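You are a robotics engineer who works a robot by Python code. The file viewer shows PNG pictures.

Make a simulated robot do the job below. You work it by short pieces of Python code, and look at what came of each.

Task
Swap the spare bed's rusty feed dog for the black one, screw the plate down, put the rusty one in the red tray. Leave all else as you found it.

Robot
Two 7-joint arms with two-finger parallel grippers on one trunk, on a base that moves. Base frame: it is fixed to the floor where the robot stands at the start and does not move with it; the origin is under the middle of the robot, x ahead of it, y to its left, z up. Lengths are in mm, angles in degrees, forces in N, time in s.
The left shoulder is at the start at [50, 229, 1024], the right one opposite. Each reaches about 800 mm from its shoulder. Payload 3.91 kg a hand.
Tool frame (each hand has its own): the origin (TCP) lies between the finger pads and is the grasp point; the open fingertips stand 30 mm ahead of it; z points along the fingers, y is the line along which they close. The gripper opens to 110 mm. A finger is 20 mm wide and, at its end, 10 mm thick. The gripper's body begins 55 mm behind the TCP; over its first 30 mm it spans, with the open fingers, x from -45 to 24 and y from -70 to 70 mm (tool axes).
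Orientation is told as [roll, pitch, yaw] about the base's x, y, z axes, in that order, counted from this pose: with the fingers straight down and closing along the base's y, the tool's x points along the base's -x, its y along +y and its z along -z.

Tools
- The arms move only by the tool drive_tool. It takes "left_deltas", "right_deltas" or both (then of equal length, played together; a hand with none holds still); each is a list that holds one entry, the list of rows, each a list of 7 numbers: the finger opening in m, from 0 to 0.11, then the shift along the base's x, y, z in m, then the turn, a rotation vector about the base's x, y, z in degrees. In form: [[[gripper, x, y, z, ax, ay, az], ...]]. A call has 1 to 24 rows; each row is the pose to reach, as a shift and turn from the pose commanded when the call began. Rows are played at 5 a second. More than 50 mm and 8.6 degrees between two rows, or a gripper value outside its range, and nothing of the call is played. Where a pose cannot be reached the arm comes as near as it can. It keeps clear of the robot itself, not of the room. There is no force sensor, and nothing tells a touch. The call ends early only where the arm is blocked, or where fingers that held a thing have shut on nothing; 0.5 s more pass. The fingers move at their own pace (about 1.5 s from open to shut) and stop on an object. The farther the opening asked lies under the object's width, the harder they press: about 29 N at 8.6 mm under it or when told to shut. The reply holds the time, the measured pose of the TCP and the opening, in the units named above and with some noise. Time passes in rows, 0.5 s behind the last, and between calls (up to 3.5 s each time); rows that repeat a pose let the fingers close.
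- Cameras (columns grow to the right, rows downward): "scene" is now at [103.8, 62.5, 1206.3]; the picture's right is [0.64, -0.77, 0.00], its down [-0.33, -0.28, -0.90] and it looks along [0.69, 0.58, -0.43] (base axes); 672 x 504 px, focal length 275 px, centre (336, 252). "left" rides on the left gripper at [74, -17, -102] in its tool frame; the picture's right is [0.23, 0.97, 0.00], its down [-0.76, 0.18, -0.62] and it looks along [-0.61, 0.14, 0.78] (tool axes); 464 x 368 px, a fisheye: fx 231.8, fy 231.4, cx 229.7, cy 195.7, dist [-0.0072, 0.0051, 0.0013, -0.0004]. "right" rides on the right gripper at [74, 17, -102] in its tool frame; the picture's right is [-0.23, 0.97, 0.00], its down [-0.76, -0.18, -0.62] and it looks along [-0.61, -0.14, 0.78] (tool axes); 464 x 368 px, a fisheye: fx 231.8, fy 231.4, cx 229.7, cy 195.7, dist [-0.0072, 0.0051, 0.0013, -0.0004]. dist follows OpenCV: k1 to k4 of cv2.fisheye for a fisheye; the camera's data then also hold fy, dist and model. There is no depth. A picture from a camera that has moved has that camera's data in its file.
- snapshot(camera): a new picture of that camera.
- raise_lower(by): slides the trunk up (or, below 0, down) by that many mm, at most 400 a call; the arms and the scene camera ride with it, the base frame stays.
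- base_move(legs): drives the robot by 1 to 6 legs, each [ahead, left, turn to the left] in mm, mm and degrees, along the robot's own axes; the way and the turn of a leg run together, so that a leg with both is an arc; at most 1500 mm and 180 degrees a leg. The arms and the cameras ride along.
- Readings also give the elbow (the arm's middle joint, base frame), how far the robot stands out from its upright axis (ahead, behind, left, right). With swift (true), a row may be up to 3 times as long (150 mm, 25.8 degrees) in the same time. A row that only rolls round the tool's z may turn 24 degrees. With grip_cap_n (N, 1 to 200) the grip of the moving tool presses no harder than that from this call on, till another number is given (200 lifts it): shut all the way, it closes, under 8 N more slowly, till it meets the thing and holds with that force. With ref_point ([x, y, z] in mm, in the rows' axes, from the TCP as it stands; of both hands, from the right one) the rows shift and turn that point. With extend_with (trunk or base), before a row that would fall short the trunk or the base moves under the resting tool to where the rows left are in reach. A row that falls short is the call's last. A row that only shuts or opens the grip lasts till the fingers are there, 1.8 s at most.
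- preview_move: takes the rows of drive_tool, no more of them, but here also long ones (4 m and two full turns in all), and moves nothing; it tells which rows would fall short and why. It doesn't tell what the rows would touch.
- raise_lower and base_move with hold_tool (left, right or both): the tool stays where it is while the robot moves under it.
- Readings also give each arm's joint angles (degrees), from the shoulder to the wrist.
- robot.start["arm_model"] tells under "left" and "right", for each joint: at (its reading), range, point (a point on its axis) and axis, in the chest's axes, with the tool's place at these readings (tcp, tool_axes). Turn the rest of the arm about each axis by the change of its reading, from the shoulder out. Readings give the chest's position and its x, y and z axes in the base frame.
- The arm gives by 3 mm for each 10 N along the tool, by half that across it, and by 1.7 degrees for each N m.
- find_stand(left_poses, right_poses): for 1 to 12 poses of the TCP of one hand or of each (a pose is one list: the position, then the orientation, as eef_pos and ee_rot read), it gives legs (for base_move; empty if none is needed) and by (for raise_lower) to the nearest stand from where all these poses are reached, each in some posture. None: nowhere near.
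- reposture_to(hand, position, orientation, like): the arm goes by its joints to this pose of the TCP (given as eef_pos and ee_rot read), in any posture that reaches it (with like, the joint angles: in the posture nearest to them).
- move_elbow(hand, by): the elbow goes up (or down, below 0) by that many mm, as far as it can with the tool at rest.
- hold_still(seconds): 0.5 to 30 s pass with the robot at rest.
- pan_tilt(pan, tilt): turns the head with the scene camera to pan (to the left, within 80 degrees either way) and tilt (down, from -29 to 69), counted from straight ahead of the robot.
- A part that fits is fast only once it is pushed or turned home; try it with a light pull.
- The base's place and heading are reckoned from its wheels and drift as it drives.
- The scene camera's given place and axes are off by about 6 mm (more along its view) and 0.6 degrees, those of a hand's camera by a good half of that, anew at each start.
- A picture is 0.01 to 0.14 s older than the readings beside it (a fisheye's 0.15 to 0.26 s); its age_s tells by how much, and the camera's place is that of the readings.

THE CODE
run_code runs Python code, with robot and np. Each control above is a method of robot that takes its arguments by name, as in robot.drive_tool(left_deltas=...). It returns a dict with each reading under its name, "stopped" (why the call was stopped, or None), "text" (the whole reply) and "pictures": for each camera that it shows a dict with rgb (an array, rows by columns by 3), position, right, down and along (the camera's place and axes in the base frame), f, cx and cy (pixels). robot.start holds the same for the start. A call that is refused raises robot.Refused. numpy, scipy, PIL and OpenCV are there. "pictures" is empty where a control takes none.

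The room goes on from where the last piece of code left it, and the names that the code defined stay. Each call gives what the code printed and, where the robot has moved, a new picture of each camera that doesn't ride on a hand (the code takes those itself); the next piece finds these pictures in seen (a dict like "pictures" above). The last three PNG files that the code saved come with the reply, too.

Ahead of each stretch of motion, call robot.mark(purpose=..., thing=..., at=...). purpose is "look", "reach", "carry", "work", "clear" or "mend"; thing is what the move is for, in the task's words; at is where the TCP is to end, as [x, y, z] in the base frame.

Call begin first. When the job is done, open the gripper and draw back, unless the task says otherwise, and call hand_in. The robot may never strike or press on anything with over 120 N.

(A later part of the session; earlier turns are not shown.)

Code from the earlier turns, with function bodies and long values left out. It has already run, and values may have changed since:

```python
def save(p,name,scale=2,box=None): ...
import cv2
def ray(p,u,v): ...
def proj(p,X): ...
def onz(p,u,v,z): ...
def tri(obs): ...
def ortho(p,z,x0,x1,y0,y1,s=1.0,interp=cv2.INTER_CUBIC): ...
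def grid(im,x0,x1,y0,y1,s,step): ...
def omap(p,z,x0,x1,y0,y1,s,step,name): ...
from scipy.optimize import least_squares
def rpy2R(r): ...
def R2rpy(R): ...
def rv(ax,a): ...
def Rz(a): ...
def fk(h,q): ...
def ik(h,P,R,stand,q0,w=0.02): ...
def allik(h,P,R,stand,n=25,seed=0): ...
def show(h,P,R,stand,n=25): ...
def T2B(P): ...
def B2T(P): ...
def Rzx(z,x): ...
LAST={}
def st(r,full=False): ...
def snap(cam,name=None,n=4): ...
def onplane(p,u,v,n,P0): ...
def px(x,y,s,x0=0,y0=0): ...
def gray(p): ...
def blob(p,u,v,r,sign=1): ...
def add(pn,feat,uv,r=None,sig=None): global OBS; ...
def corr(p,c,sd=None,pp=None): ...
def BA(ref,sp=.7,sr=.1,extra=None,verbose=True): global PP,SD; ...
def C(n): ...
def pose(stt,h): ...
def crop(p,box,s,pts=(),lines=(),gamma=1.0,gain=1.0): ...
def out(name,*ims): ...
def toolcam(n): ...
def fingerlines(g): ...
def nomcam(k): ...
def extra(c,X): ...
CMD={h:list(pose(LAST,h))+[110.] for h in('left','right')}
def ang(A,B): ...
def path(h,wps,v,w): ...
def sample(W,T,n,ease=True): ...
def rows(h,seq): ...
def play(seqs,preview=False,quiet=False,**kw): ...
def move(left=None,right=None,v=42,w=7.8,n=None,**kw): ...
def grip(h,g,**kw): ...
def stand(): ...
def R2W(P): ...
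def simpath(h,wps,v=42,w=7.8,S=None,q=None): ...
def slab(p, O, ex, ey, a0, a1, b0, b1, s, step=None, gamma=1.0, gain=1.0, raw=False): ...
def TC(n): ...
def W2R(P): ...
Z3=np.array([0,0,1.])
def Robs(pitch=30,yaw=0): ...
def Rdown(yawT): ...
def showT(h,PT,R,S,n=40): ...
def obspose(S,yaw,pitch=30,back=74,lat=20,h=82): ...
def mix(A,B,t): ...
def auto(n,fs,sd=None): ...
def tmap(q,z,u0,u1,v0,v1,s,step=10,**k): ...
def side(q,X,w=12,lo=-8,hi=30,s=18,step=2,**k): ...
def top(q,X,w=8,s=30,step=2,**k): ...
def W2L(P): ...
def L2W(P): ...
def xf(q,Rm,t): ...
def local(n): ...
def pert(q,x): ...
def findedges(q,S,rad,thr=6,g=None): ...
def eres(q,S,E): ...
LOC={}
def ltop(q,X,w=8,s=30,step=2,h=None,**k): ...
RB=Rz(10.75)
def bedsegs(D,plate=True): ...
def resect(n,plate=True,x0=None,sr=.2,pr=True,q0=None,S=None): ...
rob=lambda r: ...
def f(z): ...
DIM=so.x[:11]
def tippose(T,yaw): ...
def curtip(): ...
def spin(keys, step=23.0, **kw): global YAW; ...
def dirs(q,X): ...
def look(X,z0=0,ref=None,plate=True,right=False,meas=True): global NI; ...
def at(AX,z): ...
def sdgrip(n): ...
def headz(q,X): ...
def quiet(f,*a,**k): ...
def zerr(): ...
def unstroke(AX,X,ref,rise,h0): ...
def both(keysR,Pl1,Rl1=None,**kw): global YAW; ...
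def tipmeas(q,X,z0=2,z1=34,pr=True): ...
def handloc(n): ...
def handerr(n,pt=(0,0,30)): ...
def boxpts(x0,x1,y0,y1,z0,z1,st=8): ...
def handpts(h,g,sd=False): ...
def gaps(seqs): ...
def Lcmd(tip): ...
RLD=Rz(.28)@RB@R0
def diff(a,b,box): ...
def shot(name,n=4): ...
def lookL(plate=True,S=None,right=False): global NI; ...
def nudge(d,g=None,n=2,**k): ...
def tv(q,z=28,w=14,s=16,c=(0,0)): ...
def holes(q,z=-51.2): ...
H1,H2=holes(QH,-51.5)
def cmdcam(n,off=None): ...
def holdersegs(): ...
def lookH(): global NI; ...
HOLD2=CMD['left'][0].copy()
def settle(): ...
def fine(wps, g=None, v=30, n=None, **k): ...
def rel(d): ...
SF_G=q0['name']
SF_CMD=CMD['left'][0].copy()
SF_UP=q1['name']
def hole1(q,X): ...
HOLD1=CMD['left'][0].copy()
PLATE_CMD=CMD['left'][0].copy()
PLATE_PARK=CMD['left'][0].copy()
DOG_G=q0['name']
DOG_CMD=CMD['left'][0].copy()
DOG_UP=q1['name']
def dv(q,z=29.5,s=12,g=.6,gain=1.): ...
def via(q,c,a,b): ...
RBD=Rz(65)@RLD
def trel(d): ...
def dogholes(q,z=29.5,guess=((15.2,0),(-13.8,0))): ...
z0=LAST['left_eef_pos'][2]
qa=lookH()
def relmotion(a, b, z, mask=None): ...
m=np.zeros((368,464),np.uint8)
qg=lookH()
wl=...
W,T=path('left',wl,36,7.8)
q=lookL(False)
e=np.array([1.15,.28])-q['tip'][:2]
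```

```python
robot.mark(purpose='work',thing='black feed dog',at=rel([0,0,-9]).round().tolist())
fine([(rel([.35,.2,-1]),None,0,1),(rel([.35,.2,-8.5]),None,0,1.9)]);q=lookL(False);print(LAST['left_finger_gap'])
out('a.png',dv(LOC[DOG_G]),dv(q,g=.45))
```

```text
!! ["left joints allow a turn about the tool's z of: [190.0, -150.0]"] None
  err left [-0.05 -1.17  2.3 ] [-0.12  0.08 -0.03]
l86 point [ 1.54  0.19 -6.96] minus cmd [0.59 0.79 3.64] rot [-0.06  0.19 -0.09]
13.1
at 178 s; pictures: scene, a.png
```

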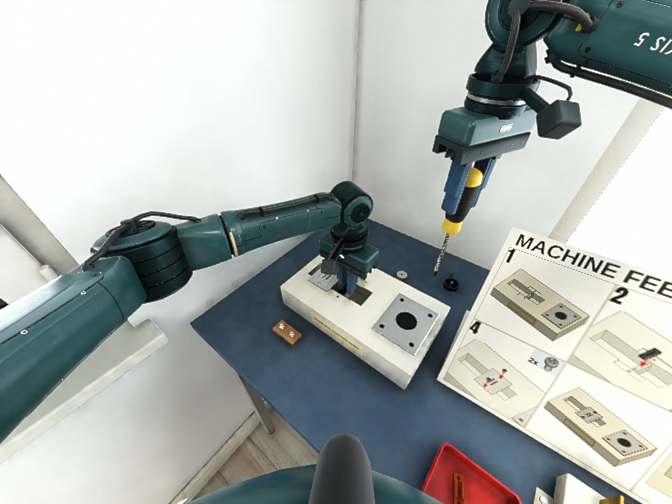

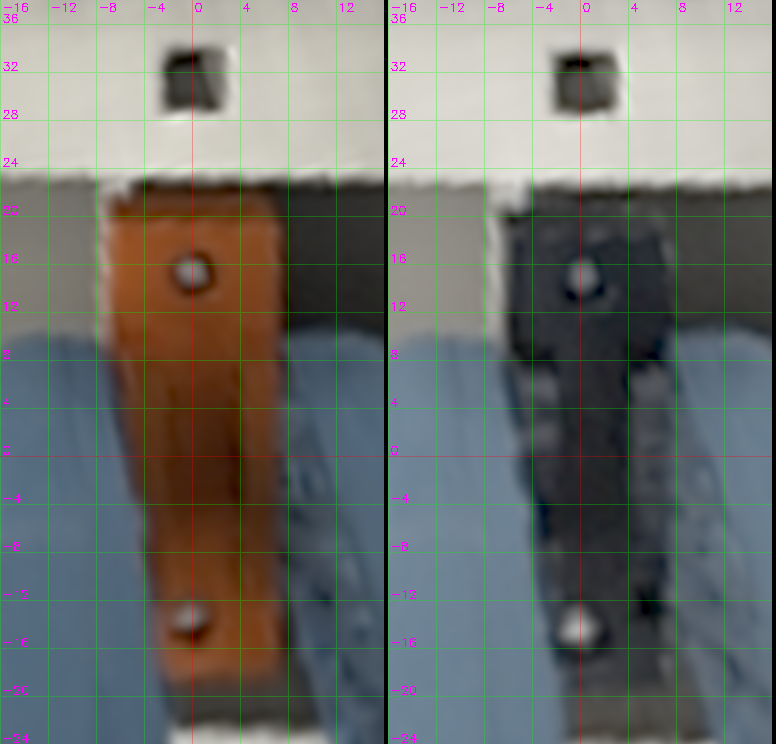

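```python
fine([(rel([0,0,-5]),None,0,1.7)]);qp=lookL(False);print(LAST['left_finger_gap'])
out('a.png',dv(LOC[DOG_G]),dv(q,g=.45),dv(qp,g=.45))
```

```text
!! ["left joints allow a turn about the tool's z of: [190.0, -150.0]"] None
  err left [-0.05 -1.27  7.3 ] [-0.12  0.08 -0.03]
l87 point [ 1.53  0.19 -6.97] minus cmd [0.58 0.79 8.63] rot [-0.01  0.18 -0.1 ]
13.1
at 179 s; pictures: scene, a.png
```

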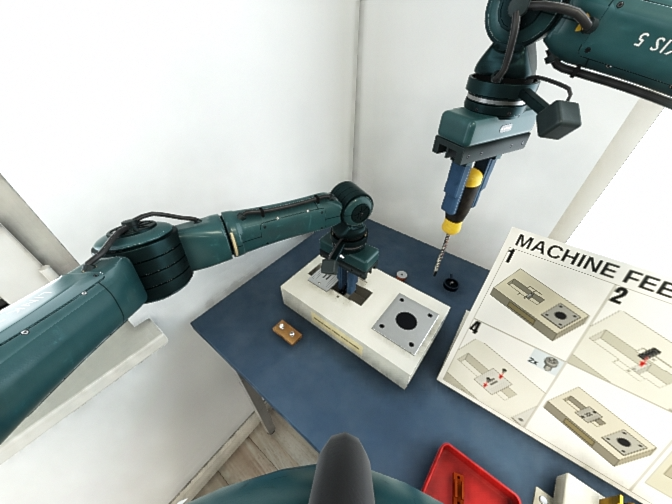

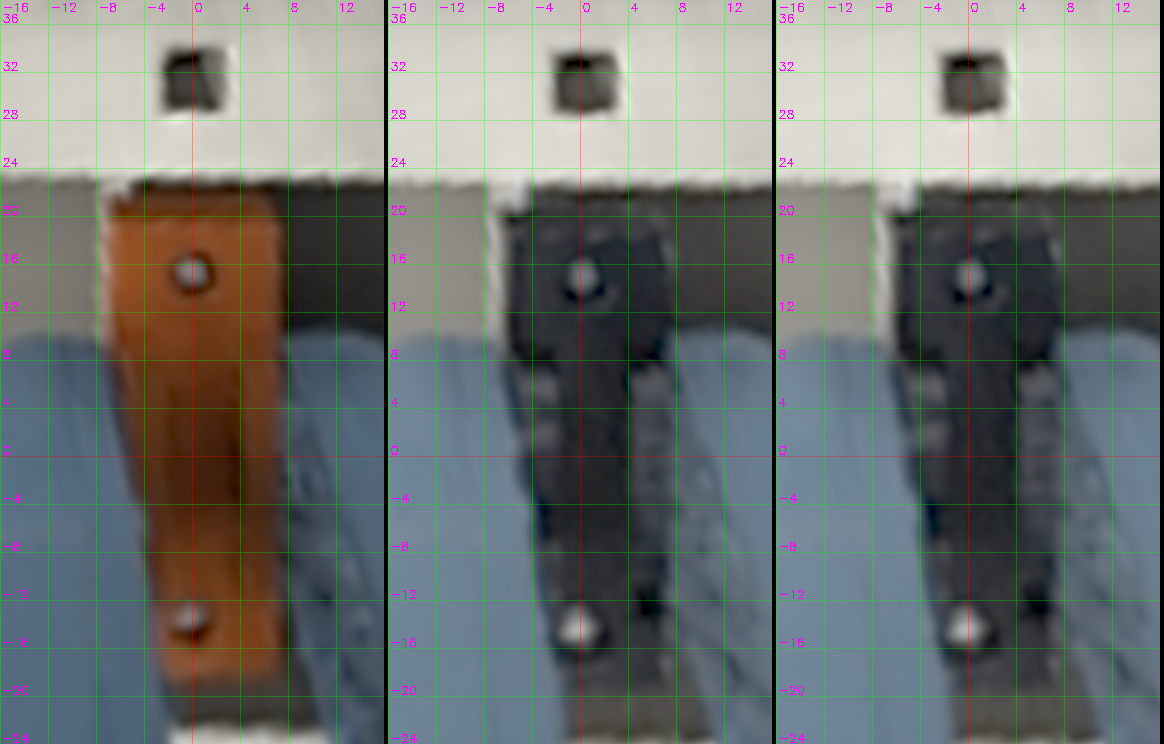

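```python
fine([(rel([0,0,7.5]),None,0,2.5)]);settle();qp=lookL(False);print(LAST['left_finger_gap'],np.array(LAST['left_eef_pos'])-CMD['left'][0])
out('a.png',dv(q,g=.45),dv(qp,g=.45))
```

```text
!! ["left joints allow a turn about the tool's z of: [190.0, -150.0]"] None
  err left [-0.05  0.13  1.2 ] [-0.12  0.08 -0.03]
l88 point [ 1.4   0.11 -5.23] minus cmd [0.45 0.71 2.87] rot [-0.11  0.12 -0.09]
13.1 [-0.05  0.23  1.4 ]
at 180 s; pictures: scene, a.png
```

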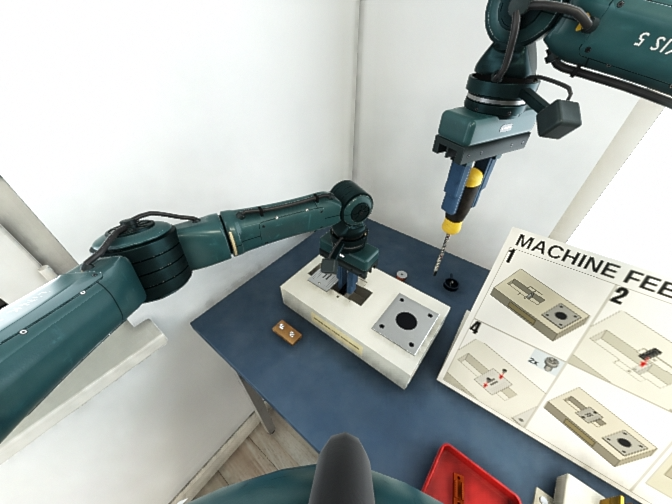

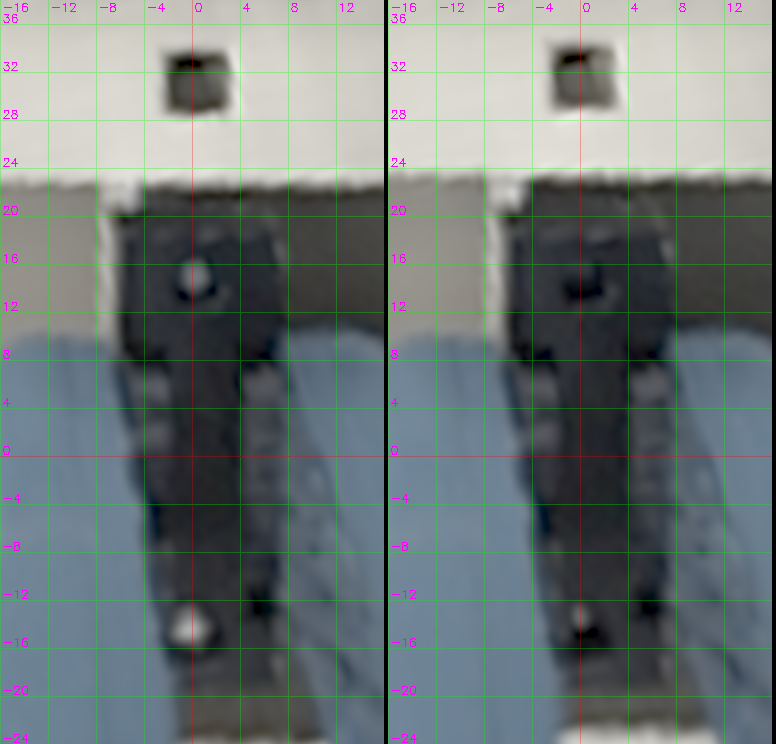

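```python
fine([(rel([0,0,-11.5]),None,0,3)]);qp=lookL(False);print(LAST['left_finger_gap'])
out('a.png',dv(q,g=.45),dv(qp,g=.45))
```

```text
!! ["left joints allow a turn about the tool's z of: [190.0, -150.0]"] None
  err left [-0.35  0.43 10.5 ] [ 0.    0.   -0.03]
l89 point [ 1.48  0.23 -6.87] minus cmd [ 0.53  0.83 12.73] rot [-0.06  0.   -0.11]
13.1
at 182 s; pictures: scene, a.png
```

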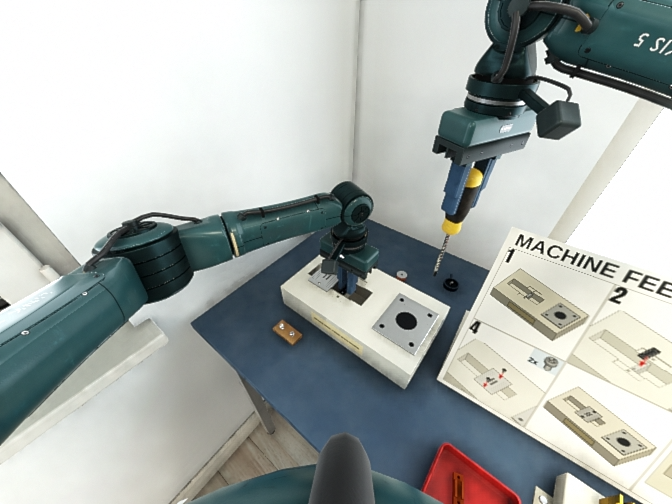

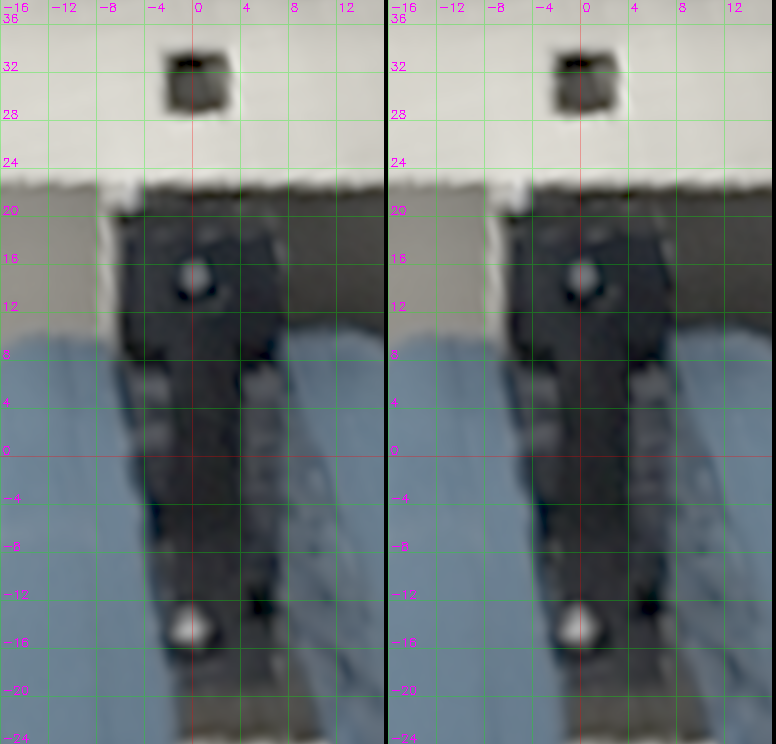

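```python
robot.mark(purpose='clear',thing='black feed dog',at=Lcmd([1,0,14]).round().tolist())
P=rel([0,0,8.6]);R=CMD['left'][1]
play({'left':[(rel([0,0,5]),R,0),(P,R,0),(P,R,20)]},quiet=True);qa=lookL(False)
robot.mark(purpose='reach',thing='plate',at=PLATE_PARK.round().tolist())
fine([(rel([0,0,23]),None,20,10),(PLATE_PARK+RB@[0,-22,20],None,50,14),(PLATE_PARK+RB@[0,-.3,11],None,60,10)])
q=lookL(False);print(LAST['left_finger_gap'])
out('a.png',ltop(LOC['l71'],[0,0,-3.5],20,12,5,28,gamma=.6),ltop(q,[0,0,-3.5],20,12,5,28,gamma=.45),ltop(qa,[0,0,-3.5],20,12,5,28,gamma=.45));out('b.png',crop(q,(60,20,380,260),3))
```

```text
!! ["left joints allow a turn about the tool's z of: [190.0, -150.0]"] None
  err left [-0.85  0.23  1.9 ] [-0.12  0.08 -0.03]
l90 point [ 1.47  0.07 -8.24] minus cmd [0.52 0.67 2.76] rot [-0.07  0.1  -0.12]
!! ["left joints allow a turn about the tool's z of: [190.0, -160.0]"] None
  err left [-0.46  0.04  0.6 ] [-0.1  -0.02 -0.03]
l91 point [ 1.5  52.42  9.67] minus cmd [0.8  0.77 3.07] rot [-0.08  0.02 -0.21]
61.0
at 185 s; pictures: scene, a.png, b.png
```

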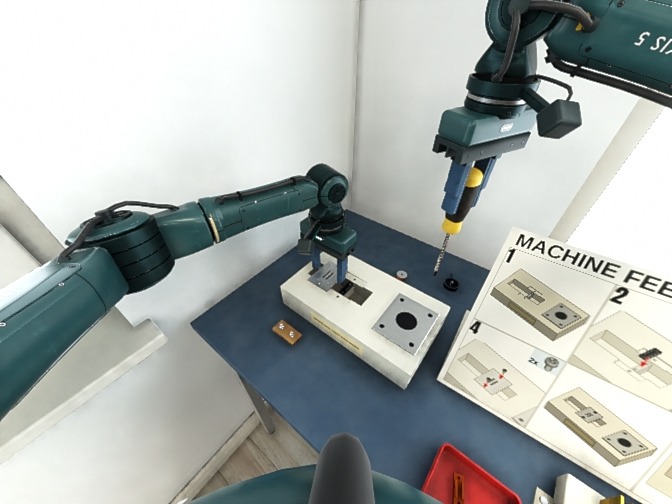

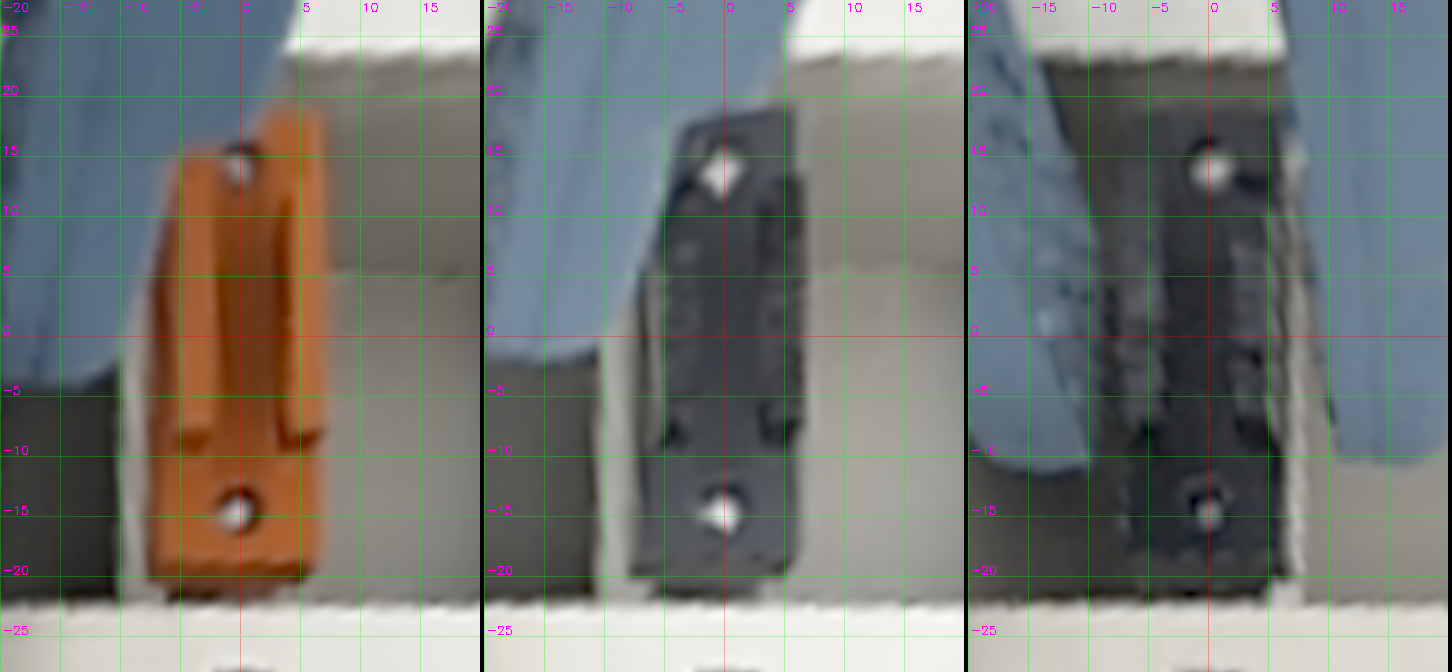

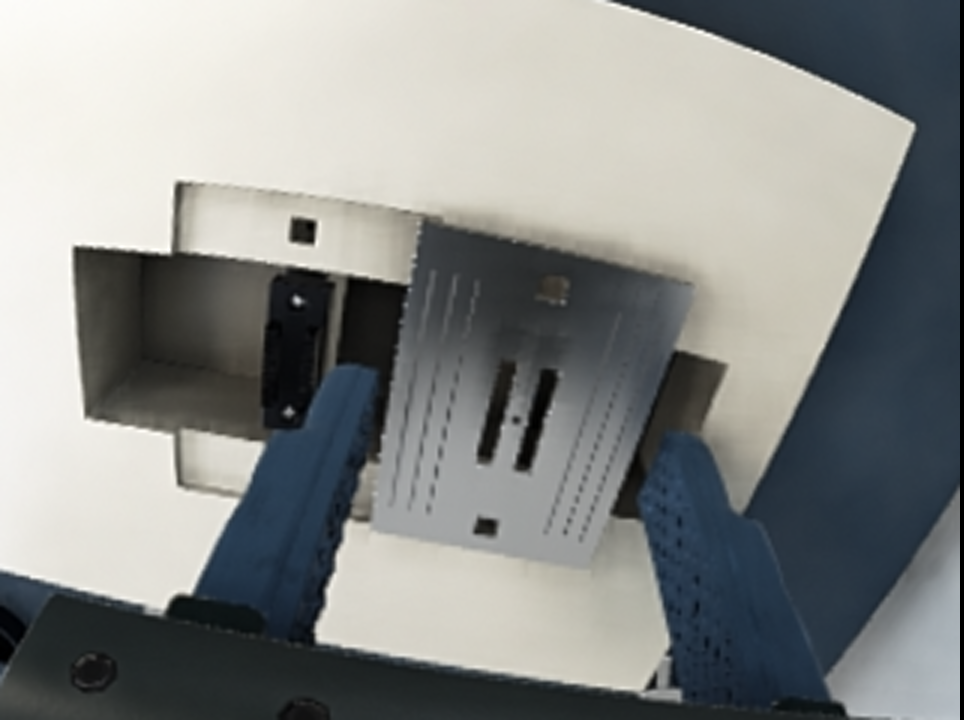

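```python
fine([(rel([0,-.4,-11.3]),None,60,4)])
grip('left',0,grip_cap_n=22,quiet=True);print('gap',LAST['left_finger_gap']);q0=lookL(False)
def platepose(q,z):
    t=TC(q['name']);a,b,sl,si,so=DIM[:5];S=[]
    for s in(-1,1):
        S+=[[[-sl+1,s*si,z],[sl-1,s*si,z],[0,-s,0]],[[-sl+1,s*so,z],[sl-1,s*so,z],[0,s,0]]]
        for u in(-1,1): S.append([[s*sl,u*(si+1),z],[s*sl,u*(so-1),z],[s,0,0]])
    S=np.array(S,float);x=np.array([.5,0,0])
    def tf(x): T=S@Rz(x[2]+1e-9).T;T[:,:2,:2]+=x[:2];return T
    for rad in(2.5,1.5):
        E=findedges(t,tf(x),rad);x=least_squares(lambda x:eres(t,tf(x),E),x,loss='soft_l1',f_scale=.3).x
    return x
PZ=30+q0['tip'][2]-2.8
print(platepose(LOC['l70'],26.2),platepose(LOC['l72'],26.2),PZ,platepose(q0,PZ))
tgt=np.array([LOC['l69']['tip'][0],LOC['l69']['tip'][1]])+(platepose(q0,PZ)-platepose(LOC['l72'],26.2))[:2]*[1,-1];print(tgt)
robot.mark(purpose='carry',thing='plate',at=PLATE_CMD.round().tolist())
LOFF=np.array([.45,.75,3.0])
fine([(rel([0,0,9]),None,0,4.5),(Lcmd([tgt[0],tgt[1]+4,8]),None,0,14),(Lcmd([tgt[0],tgt[1],3]),None,0,3)]);q=lookL(False);print(platepose(q,PZ))
out('a.png',crop(LOC['l70'],(160,80,320,240),4.5),crop(q,(160,80,320,240),4.5))
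```

```text
!! ["left joints allow a turn about the tool's z of: [190.0, -160.0]"] None
  err left [-1.03  0.94  1.  ] [-0.23  0.16 -0.13]
!! ["left joints allow a turn about the tool's z of: [190.0, -160.0]"] None
  err left [-1.03  0.84  1.2 ] [-0.22  0.06 -0.13]
gap 55.4
l92 point [ 0.68 52.07 -1.79] minus cmd [-0.02  0.82  2.91] rot [-0.09  0.07 -0.23]
[0.4  0.23 0.26] [0.4  0.16 0.03] 25.408213847742807 [-0.12  0.15 -0.01]
[ 0.04 -0.12]
!! ["left joints allow a turn about the tool's z of: [190.0, -150.0]"] None
  err left [ 0.04 -1.45 -0.  ] [-0.22  0.06 -0.13]
l93 point [-0.26  0.1   3.01] minus cmd [0.16 0.96 3.01] rot [-0.15  0.17 -0.22]
[-0.13  0.23  0.25]
at 189 s; pictures: scene, a.png
```

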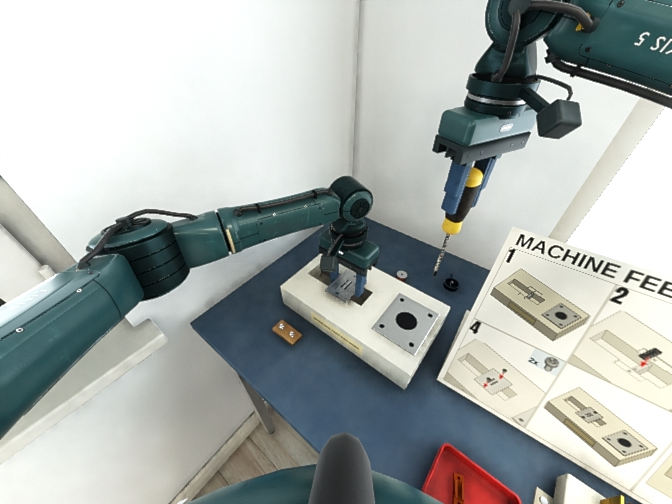

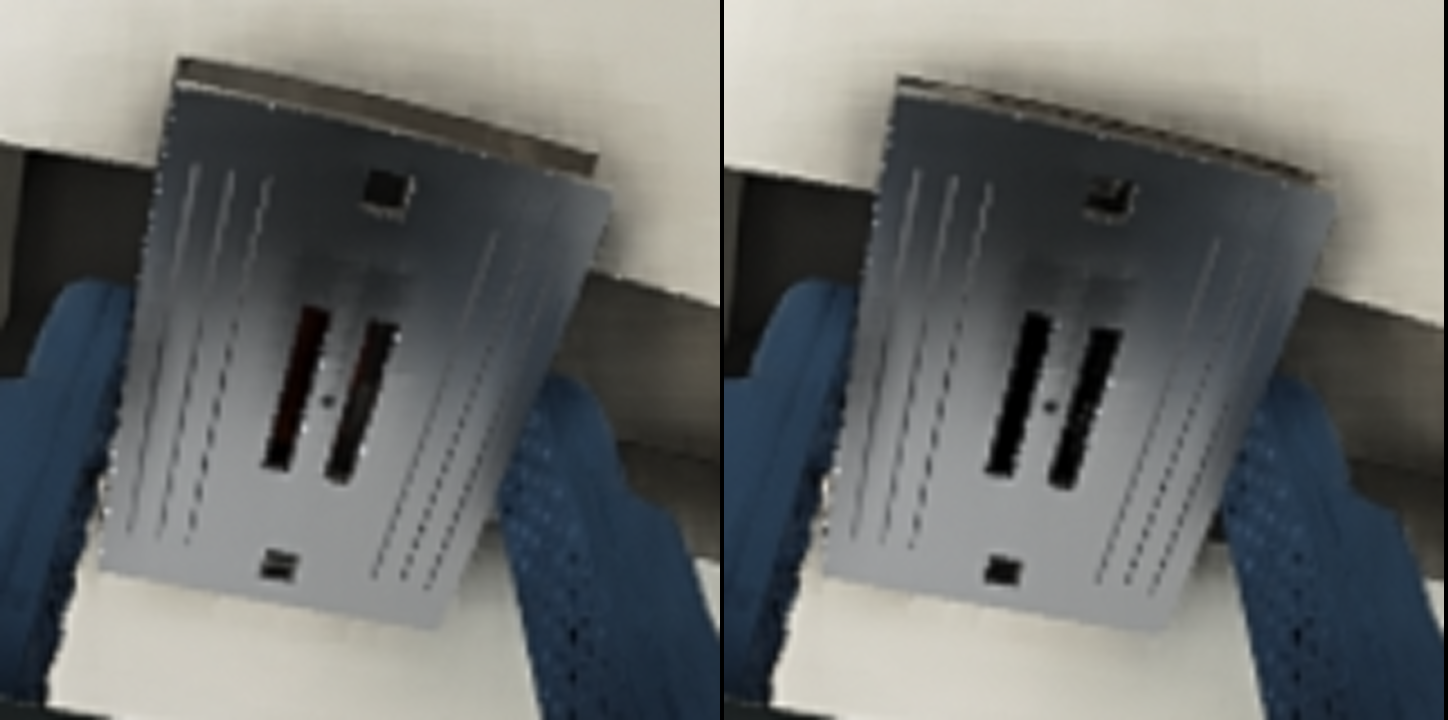

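```python
fine([(rel([.5,-.05,-2]),Rz(.1)@CMD['left'][1],0,2),(rel([.5,-.05,-10]),None,0,2)]);q=lookL(False);print(platepose(q,PZ),LAST['left_finger_gap'])
out('a.png',crop(LOC['l69'],(160,80,320,240),4.5),crop(q,(160,80,320,240),4.5,gamma=.8))
```

```text
!! ["left joints allow a turn about the tool's z of: [190.0, -150.0]"] None
  err left [1.94 0.1  4.7 ] [-0.34 -0.37 -0.33]
l94 point [ 1.19 -0.21 -3.69] minus cmd [1.1  0.7  6.31] rot [-0.27 -0.16 -0.36]
[-0.16  0.22 -0.09] 55.4
at 191 s; pictures: scene, a.png
```

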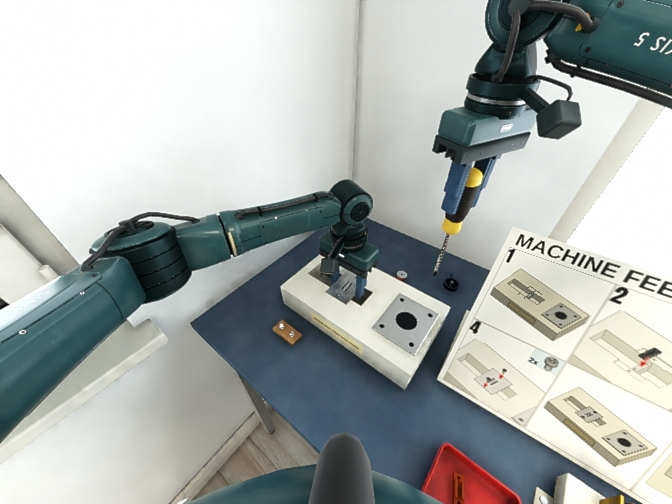

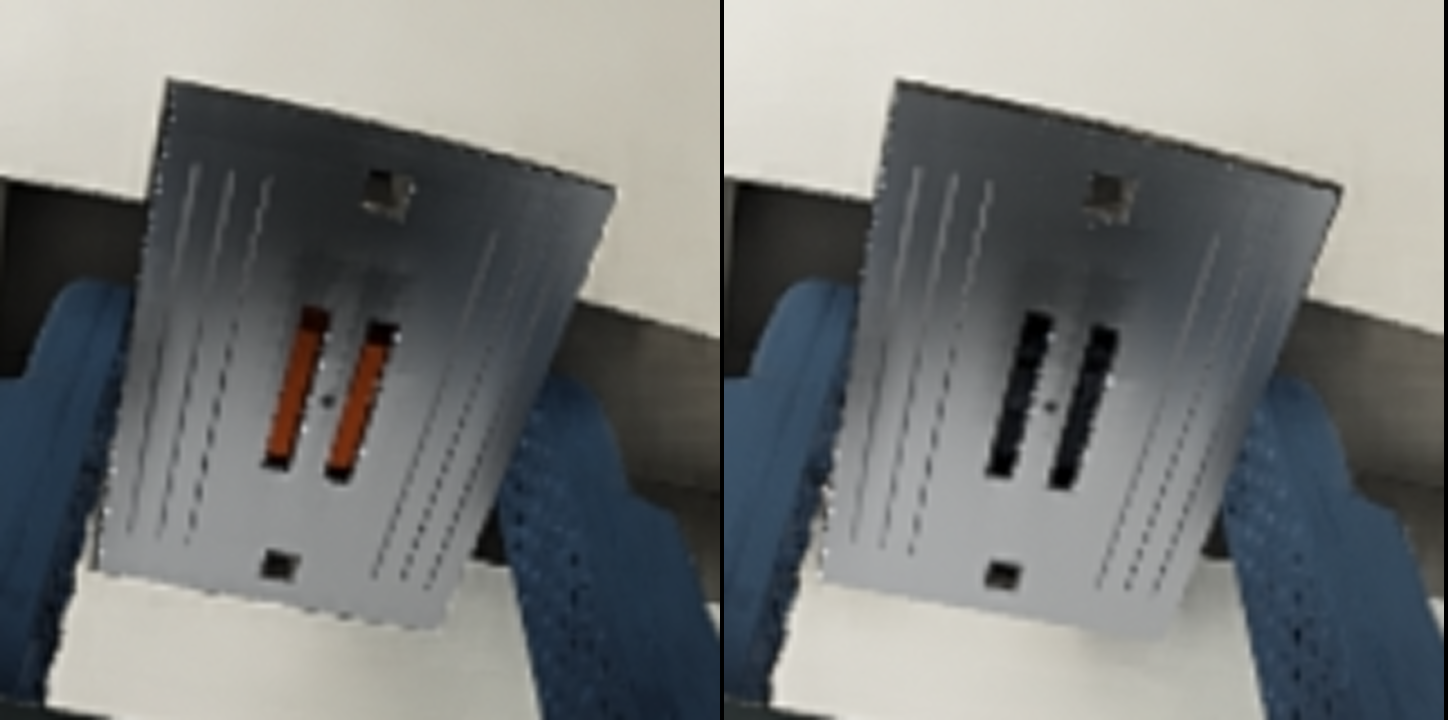

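```python
robot.mark(purpose='work',thing='plate',at=rel([-1.3,0,0]).round().tolist())
fine([(rel([-1.3,.1,.6]),None,0,.8),(rel([-1.3,.1,-.6]),None,0,1.2)]);q=lookL(False);print(platepose(q,PZ),LAST['left_finger_gap'])
out('a.png',ltop(LOC['l69'],[0,0,0],40,8,5,47),ltop(q,[0,0,0],40,8,5,47))
```

```text
!! ["left joints allow a turn about the tool's z of: [190.0, -150.0]"] None
  err left [3.03 0.05 5.3 ] [-0.24 -0.35 -0.23]
l95 point [ 0.91 -0.25 -3.75] minus cmd [2.13 0.57 6.85] rot [-0.27 -0.16 -0.29]
[-0.17  0.22 -0.25] 55.4
at 192 s; pictures: scene, a.png
```

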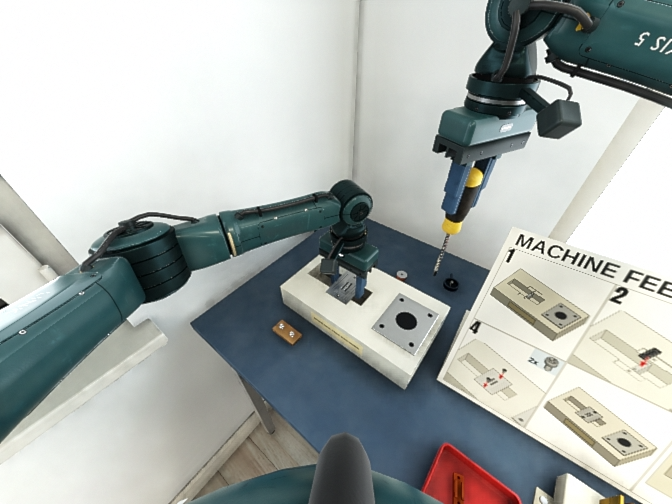

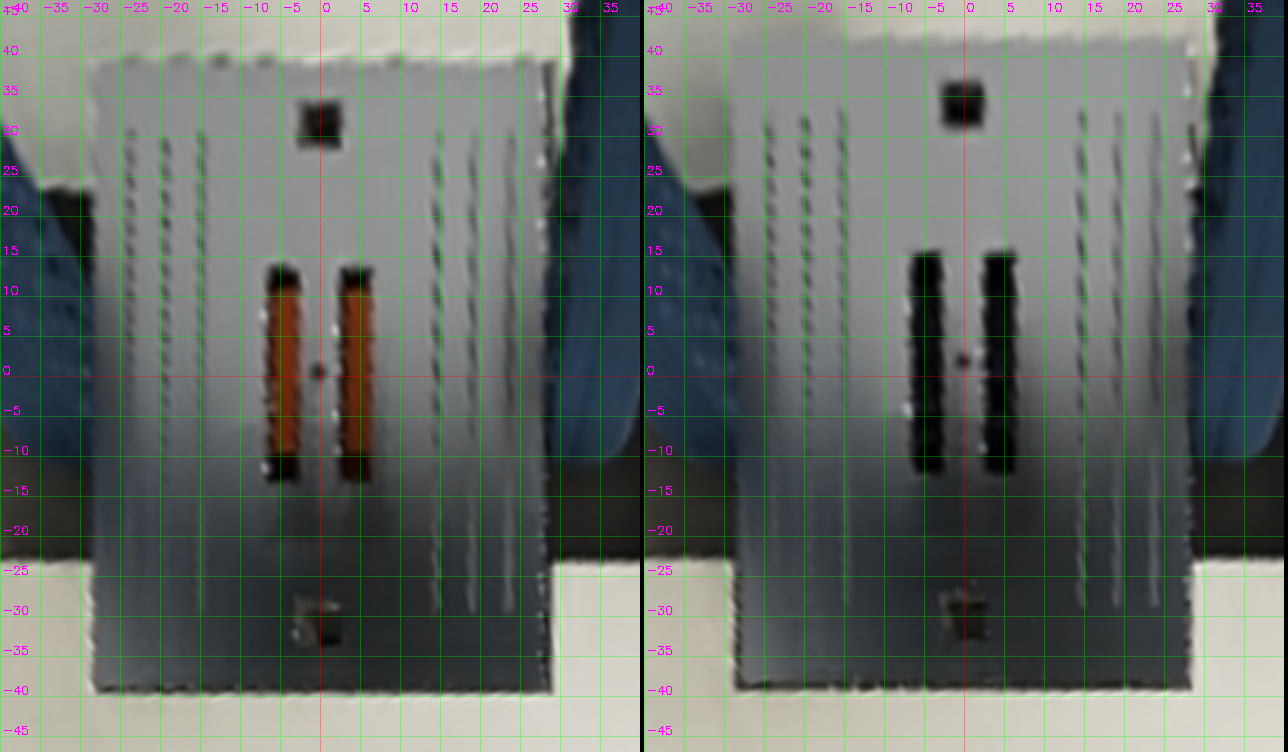

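```python
R=CMD['left'][1]
play({'left':[(rel(d),R,0) for d in([0,0,2.2],[-.3,0,3.6],[-.6,0,3.7],[-.6,0,3.2],[-.5,0,1.5],[-.4,0,-.5],[-.4,0,-.7])]},quiet=True)
q=lookL(False);print(platepose(q,PZ),LAST['left_finger_gap'])
out('a.png',ltop(LOC['l69'],[0,0,0],40,8,5,47),ltop(q,[0,0,0],40,8,5,47))
```

```text
!! ["left joints allow a turn about the tool's z of: [190.0, -150.0]"] None
  err left [ 1.53 -0.28  4.  ] [-0.18 -0.14 -0.23]
l96 point [-0.09 -0.49 -5.2 ] minus cmd [1.52 0.32 6.1 ] rot [-0.2  -0.09 -0.37]
[-0.43  0.26  0.15] 55.4
at 193 s; pictures: scene, a.png
```

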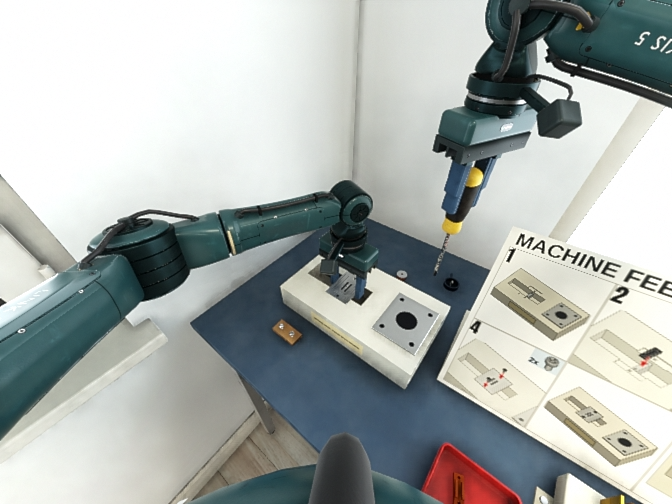

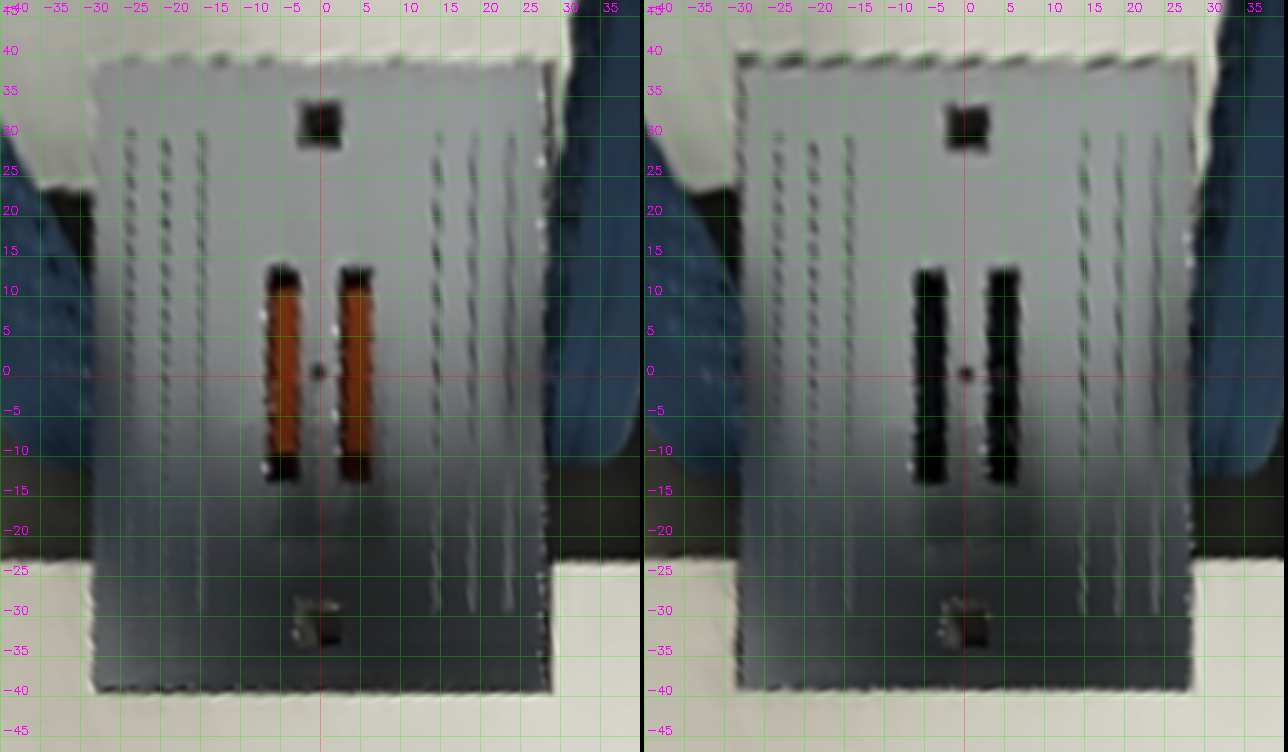

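```python
robot.mark(purpose='clear',thing='plate',at=Lcmd([0,0,22]).round().tolist())
P=rel([1.3,.2,2.8]);play({'left':[(P,RLD,0),(P,RLD,0),(P,RLD,62)]},quiet=True);qa=lookL(False)
robot.mark(purpose='reach',thing='far plate screw',at=HOLD1.round().tolist())
fine([(rel([0,0,25]),RLD,62,13),(Lcmd([-115,58,22]),None,22),(HOLD1+Z3*42,None,18),(HOLD1+Z3*12,None,18,16)],v=38)
q=lookH();print(LAST['left_finger_gap'],B2T(LAST['left_elbow']))
out('a.png',ltop(qa,[0,0,0],40,6,5,47),ltop(q,(H1+H2)/2,35,12,5,22))
```

```text
!! ["left joints allow a turn about the tool's z of: [190.0, -150.0]"] None
  err left [ 0.29 -0.62  0.9 ] [-0.18 -0.14 -0.13]
l97 point [-0.11 -0.25 -6.37] minus cmd [0.21 0.36 2.13] rot [-0.22 -0.07 -0.27]
!! ["left joints allow a turn about the tool's z of: [200.0, -160.0]"] None
  err left [-0.18  0.97  0.7 ] [-0.43  0.12 -0.23]
l98 cmd tip [-136.72   65.43  -32.8 ]
18.3 [ 374.74  605.62 1053.7 ]
at 197 s; pictures: scene, a.png
```

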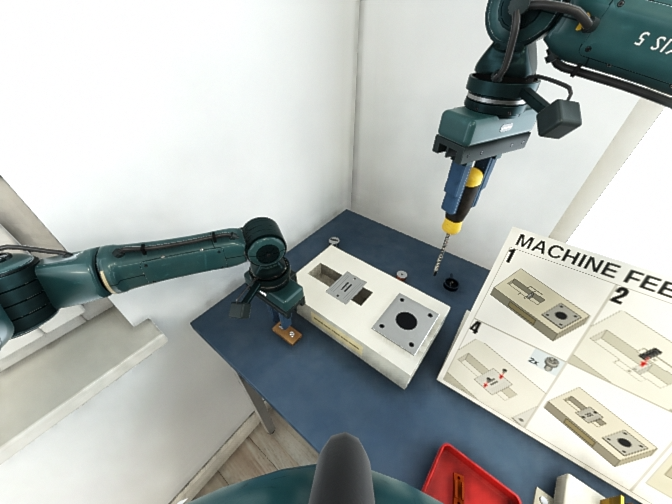

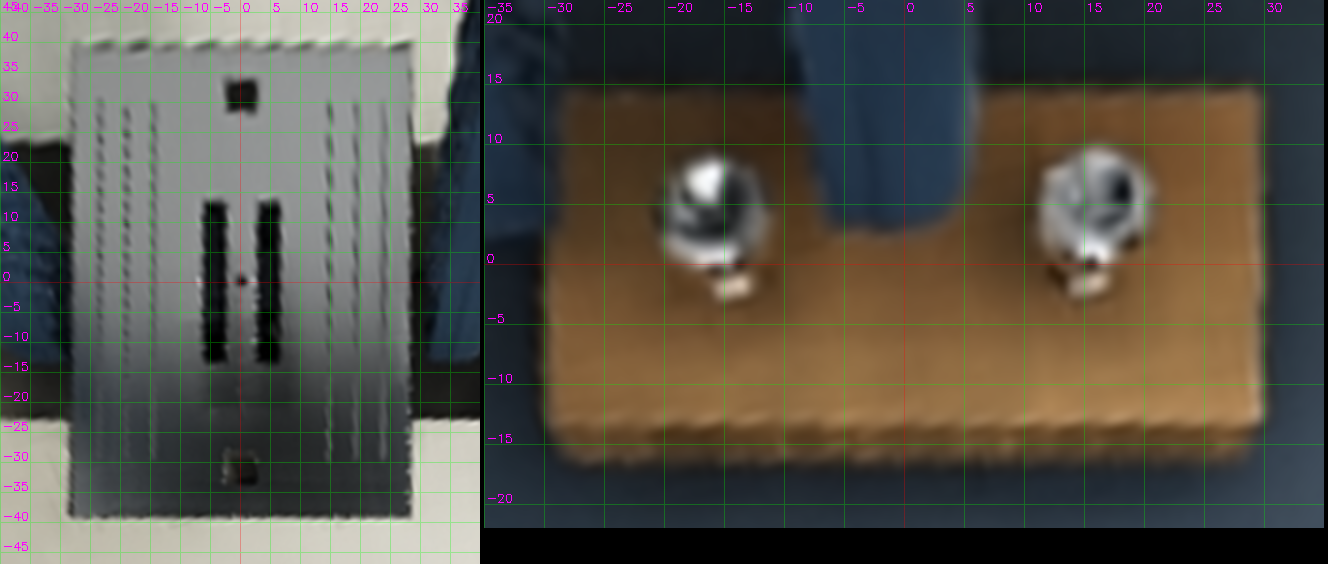

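```python
fine([(rel([.3,-.1,-12.5]),None,16,4)])
grip('left',0,grip_cap_n=12,quiet=True);print('gap',LAST['left_finger_gap']);qg=lookH()
out('a.png',tv(LOC['l66']),tv(qg))
if 7.8<LAST['left_finger_gap']<8.7:
    robot.mark(purpose='carry',thing='far plate screw to its hole',at=SF_CMD.round().tolist())
    fine([(rel([0,0,10]),None,0,5),(rel([0,0,45]),None,0,25),(Lcmd([-115,58,32]),None,0),(Lcmd([15,4,34]),None,0),(Lcmd([34.3,-.2,30]),None,0,15),(Lcmd([34.3,-.2,22]),None,0,4)],v=38)
    q=lookL(False);print('gap',LAST['left_finger_gap'])
    out('a.png',tv(LOC['l66'],s=12),tv(qg,s=12),tv(LOC[SF_UP],s=12),tv(q,s=12))
```

```text
!! ["left joints allow a turn about the tool's z of: [200.0, -160.0]"] None
  err left [-0.69  0.21  0.8 ] [-0.33  0.14 -0.13]
!! ["left joints allow a turn about the tool's z of: [200.0, -160.0]"] None
  err left [-0.59  1.31  1.1 ] [-0.33  0.14 -0.13]
gap 8.2
l99 cmd tip [-136.42   65.33  -45.3 ]
!! ["left joints allow a turn about the tool's z of: [190.0, -160.0]"] None
  err left [-0.14  0.74  0.6 ] [-0.22  0.06 -0.13]
l100 point [33.99 -0.44 22.31] minus cmd [0.14 0.51 3.31] rot [-0.07  0.05 -0.15]
gap 8.2
at 202 s; pictures: scene, a.png
```

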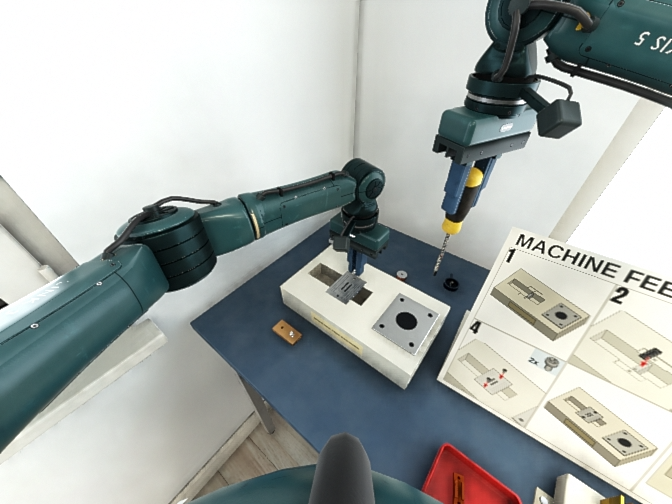

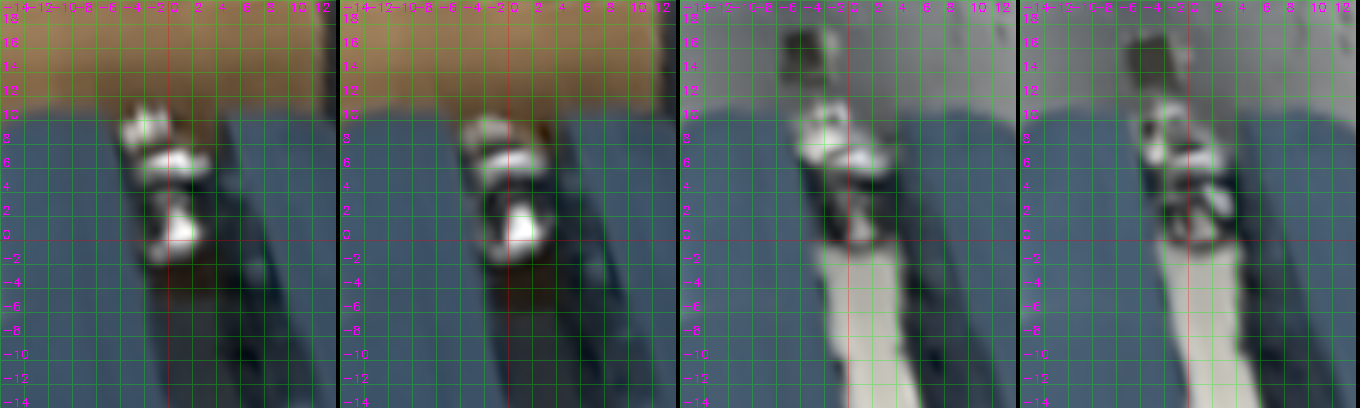

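```python
fine([(rel([.6,.35,-9]),None,0,3)]);q1=lookL(False)
out('a.png',tv(q),tv(q1),tv(LOC['l55']))
```

```text
!! ["left joints allow a turn about the tool's z of: [190.0, -160.0]"] None
  err left [-0.96  0.68 -0.  ] [-0.22  0.06 -0.13]
l101 point [34.08  0.5  13.64] minus cmd [-0.37  1.1   3.64] rot [-0.19  0.   -0.21]
at 204 s; pictures: scene, a.png
```

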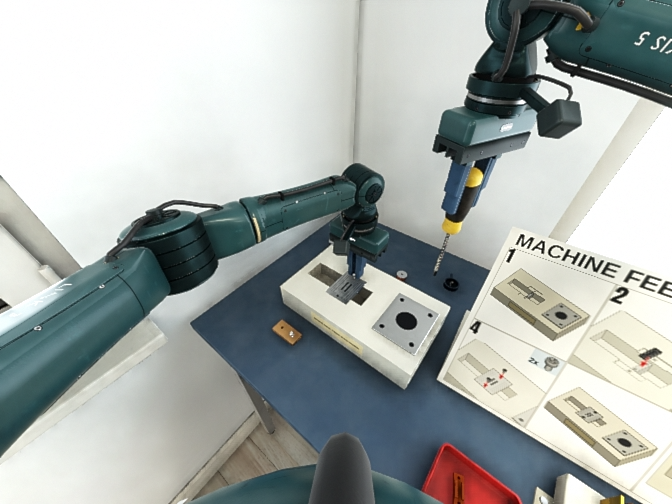

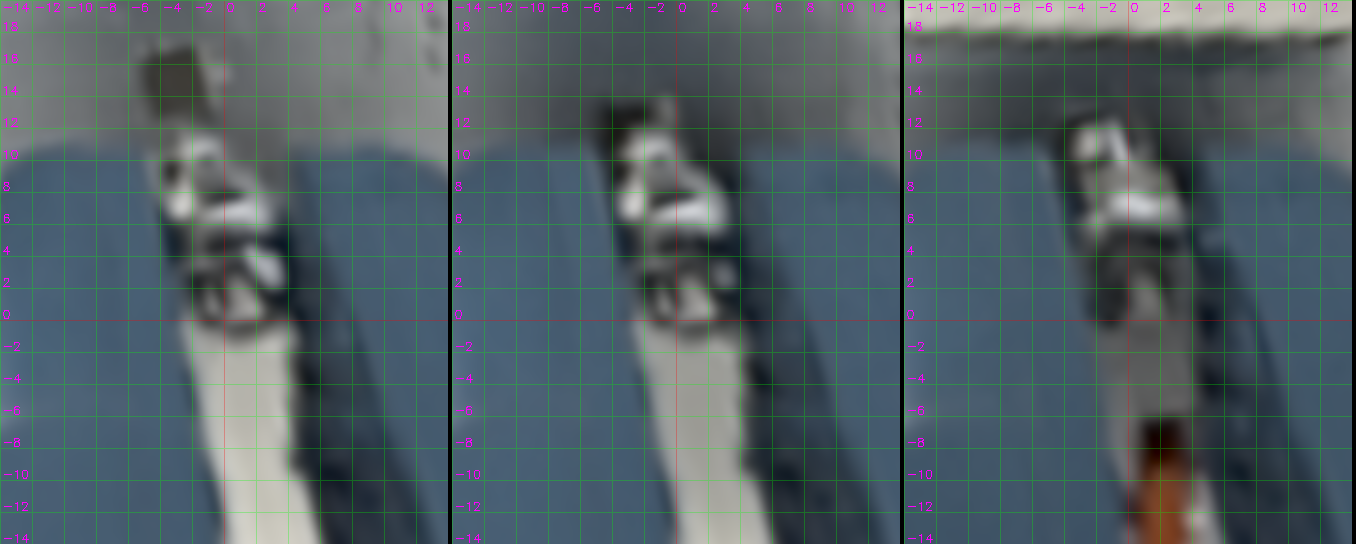

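```python
fine([(rel([.3,-.3,-1.5]),None,0,1.5),(rel([.3,-.3,-9.2]),None,0,2)]);q2=lookL(False);print(LAST['left_finger_gap'])
out('a.png',tv(q1),tv(q2),tv(LOC[SF_G]))
```

```text
!! ["left joints allow a turn about the tool's z of: [190.0, -160.0]"] None
  err left [0.89 0.42 0.5 ] [-0.23  0.16 -0.23]
l102 point [35.01 -0.1   3.99] minus cmd [0.26 0.8  3.19] rot [-0.08  0.04 -0.18]
8.2
at 205 s; pictures: scene, a.png
```

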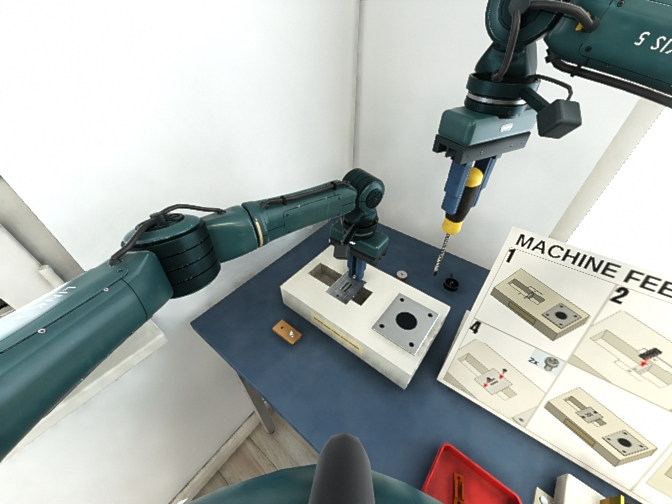

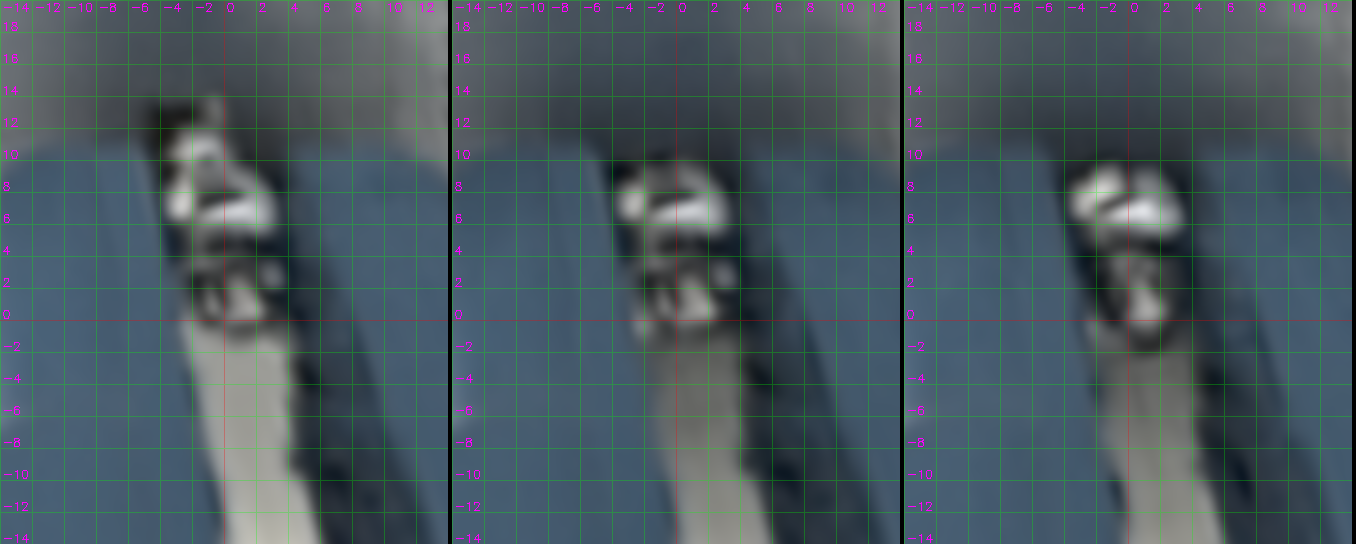

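```python
robot.mark(purpose='clear',thing='far plate screw',at=rel([0,0,20]).round().tolist())
grip('left',18,quiet=True);qa=lookL(False)
robot.mark(purpose='reach',thing='near plate screw',at=HOLD2.round().tolist())
G2=HOLD2+RB@[.2,-.1,.6]
fine([(rel([0,0,20]),None,18,10),(Lcmd([-115,32,24]),None,18),(G2+Z3*42,None,18),(G2+Z3*12,None,18,16),(G2,None,16,5)],v=38)
qb=lookH()
out('a.png',tv(LOC['l62']),tv(qa),tv(qb))
```

```text
!! ["left joints allow a turn about the tool's z of: [190.0, -160.0]"] None
  err left [0.99 0.52 0.5 ] [-0.23  0.16 -0.13]
l103 point [34.87 -0.15  3.37] minus cmd [0.12 0.75 2.57] rot [-0.08  0.06 -0.18]
!! ["left joints allow a turn about the tool's z of: [210.0, -160.0]"] None
  err left [-0.79  0.09  1.9 ] [-0.23  0.16 -0.23]
l104 cmd tip [-135.67   34.97  -44.9 ]
at 209 s; pictures: scene, a.png
```

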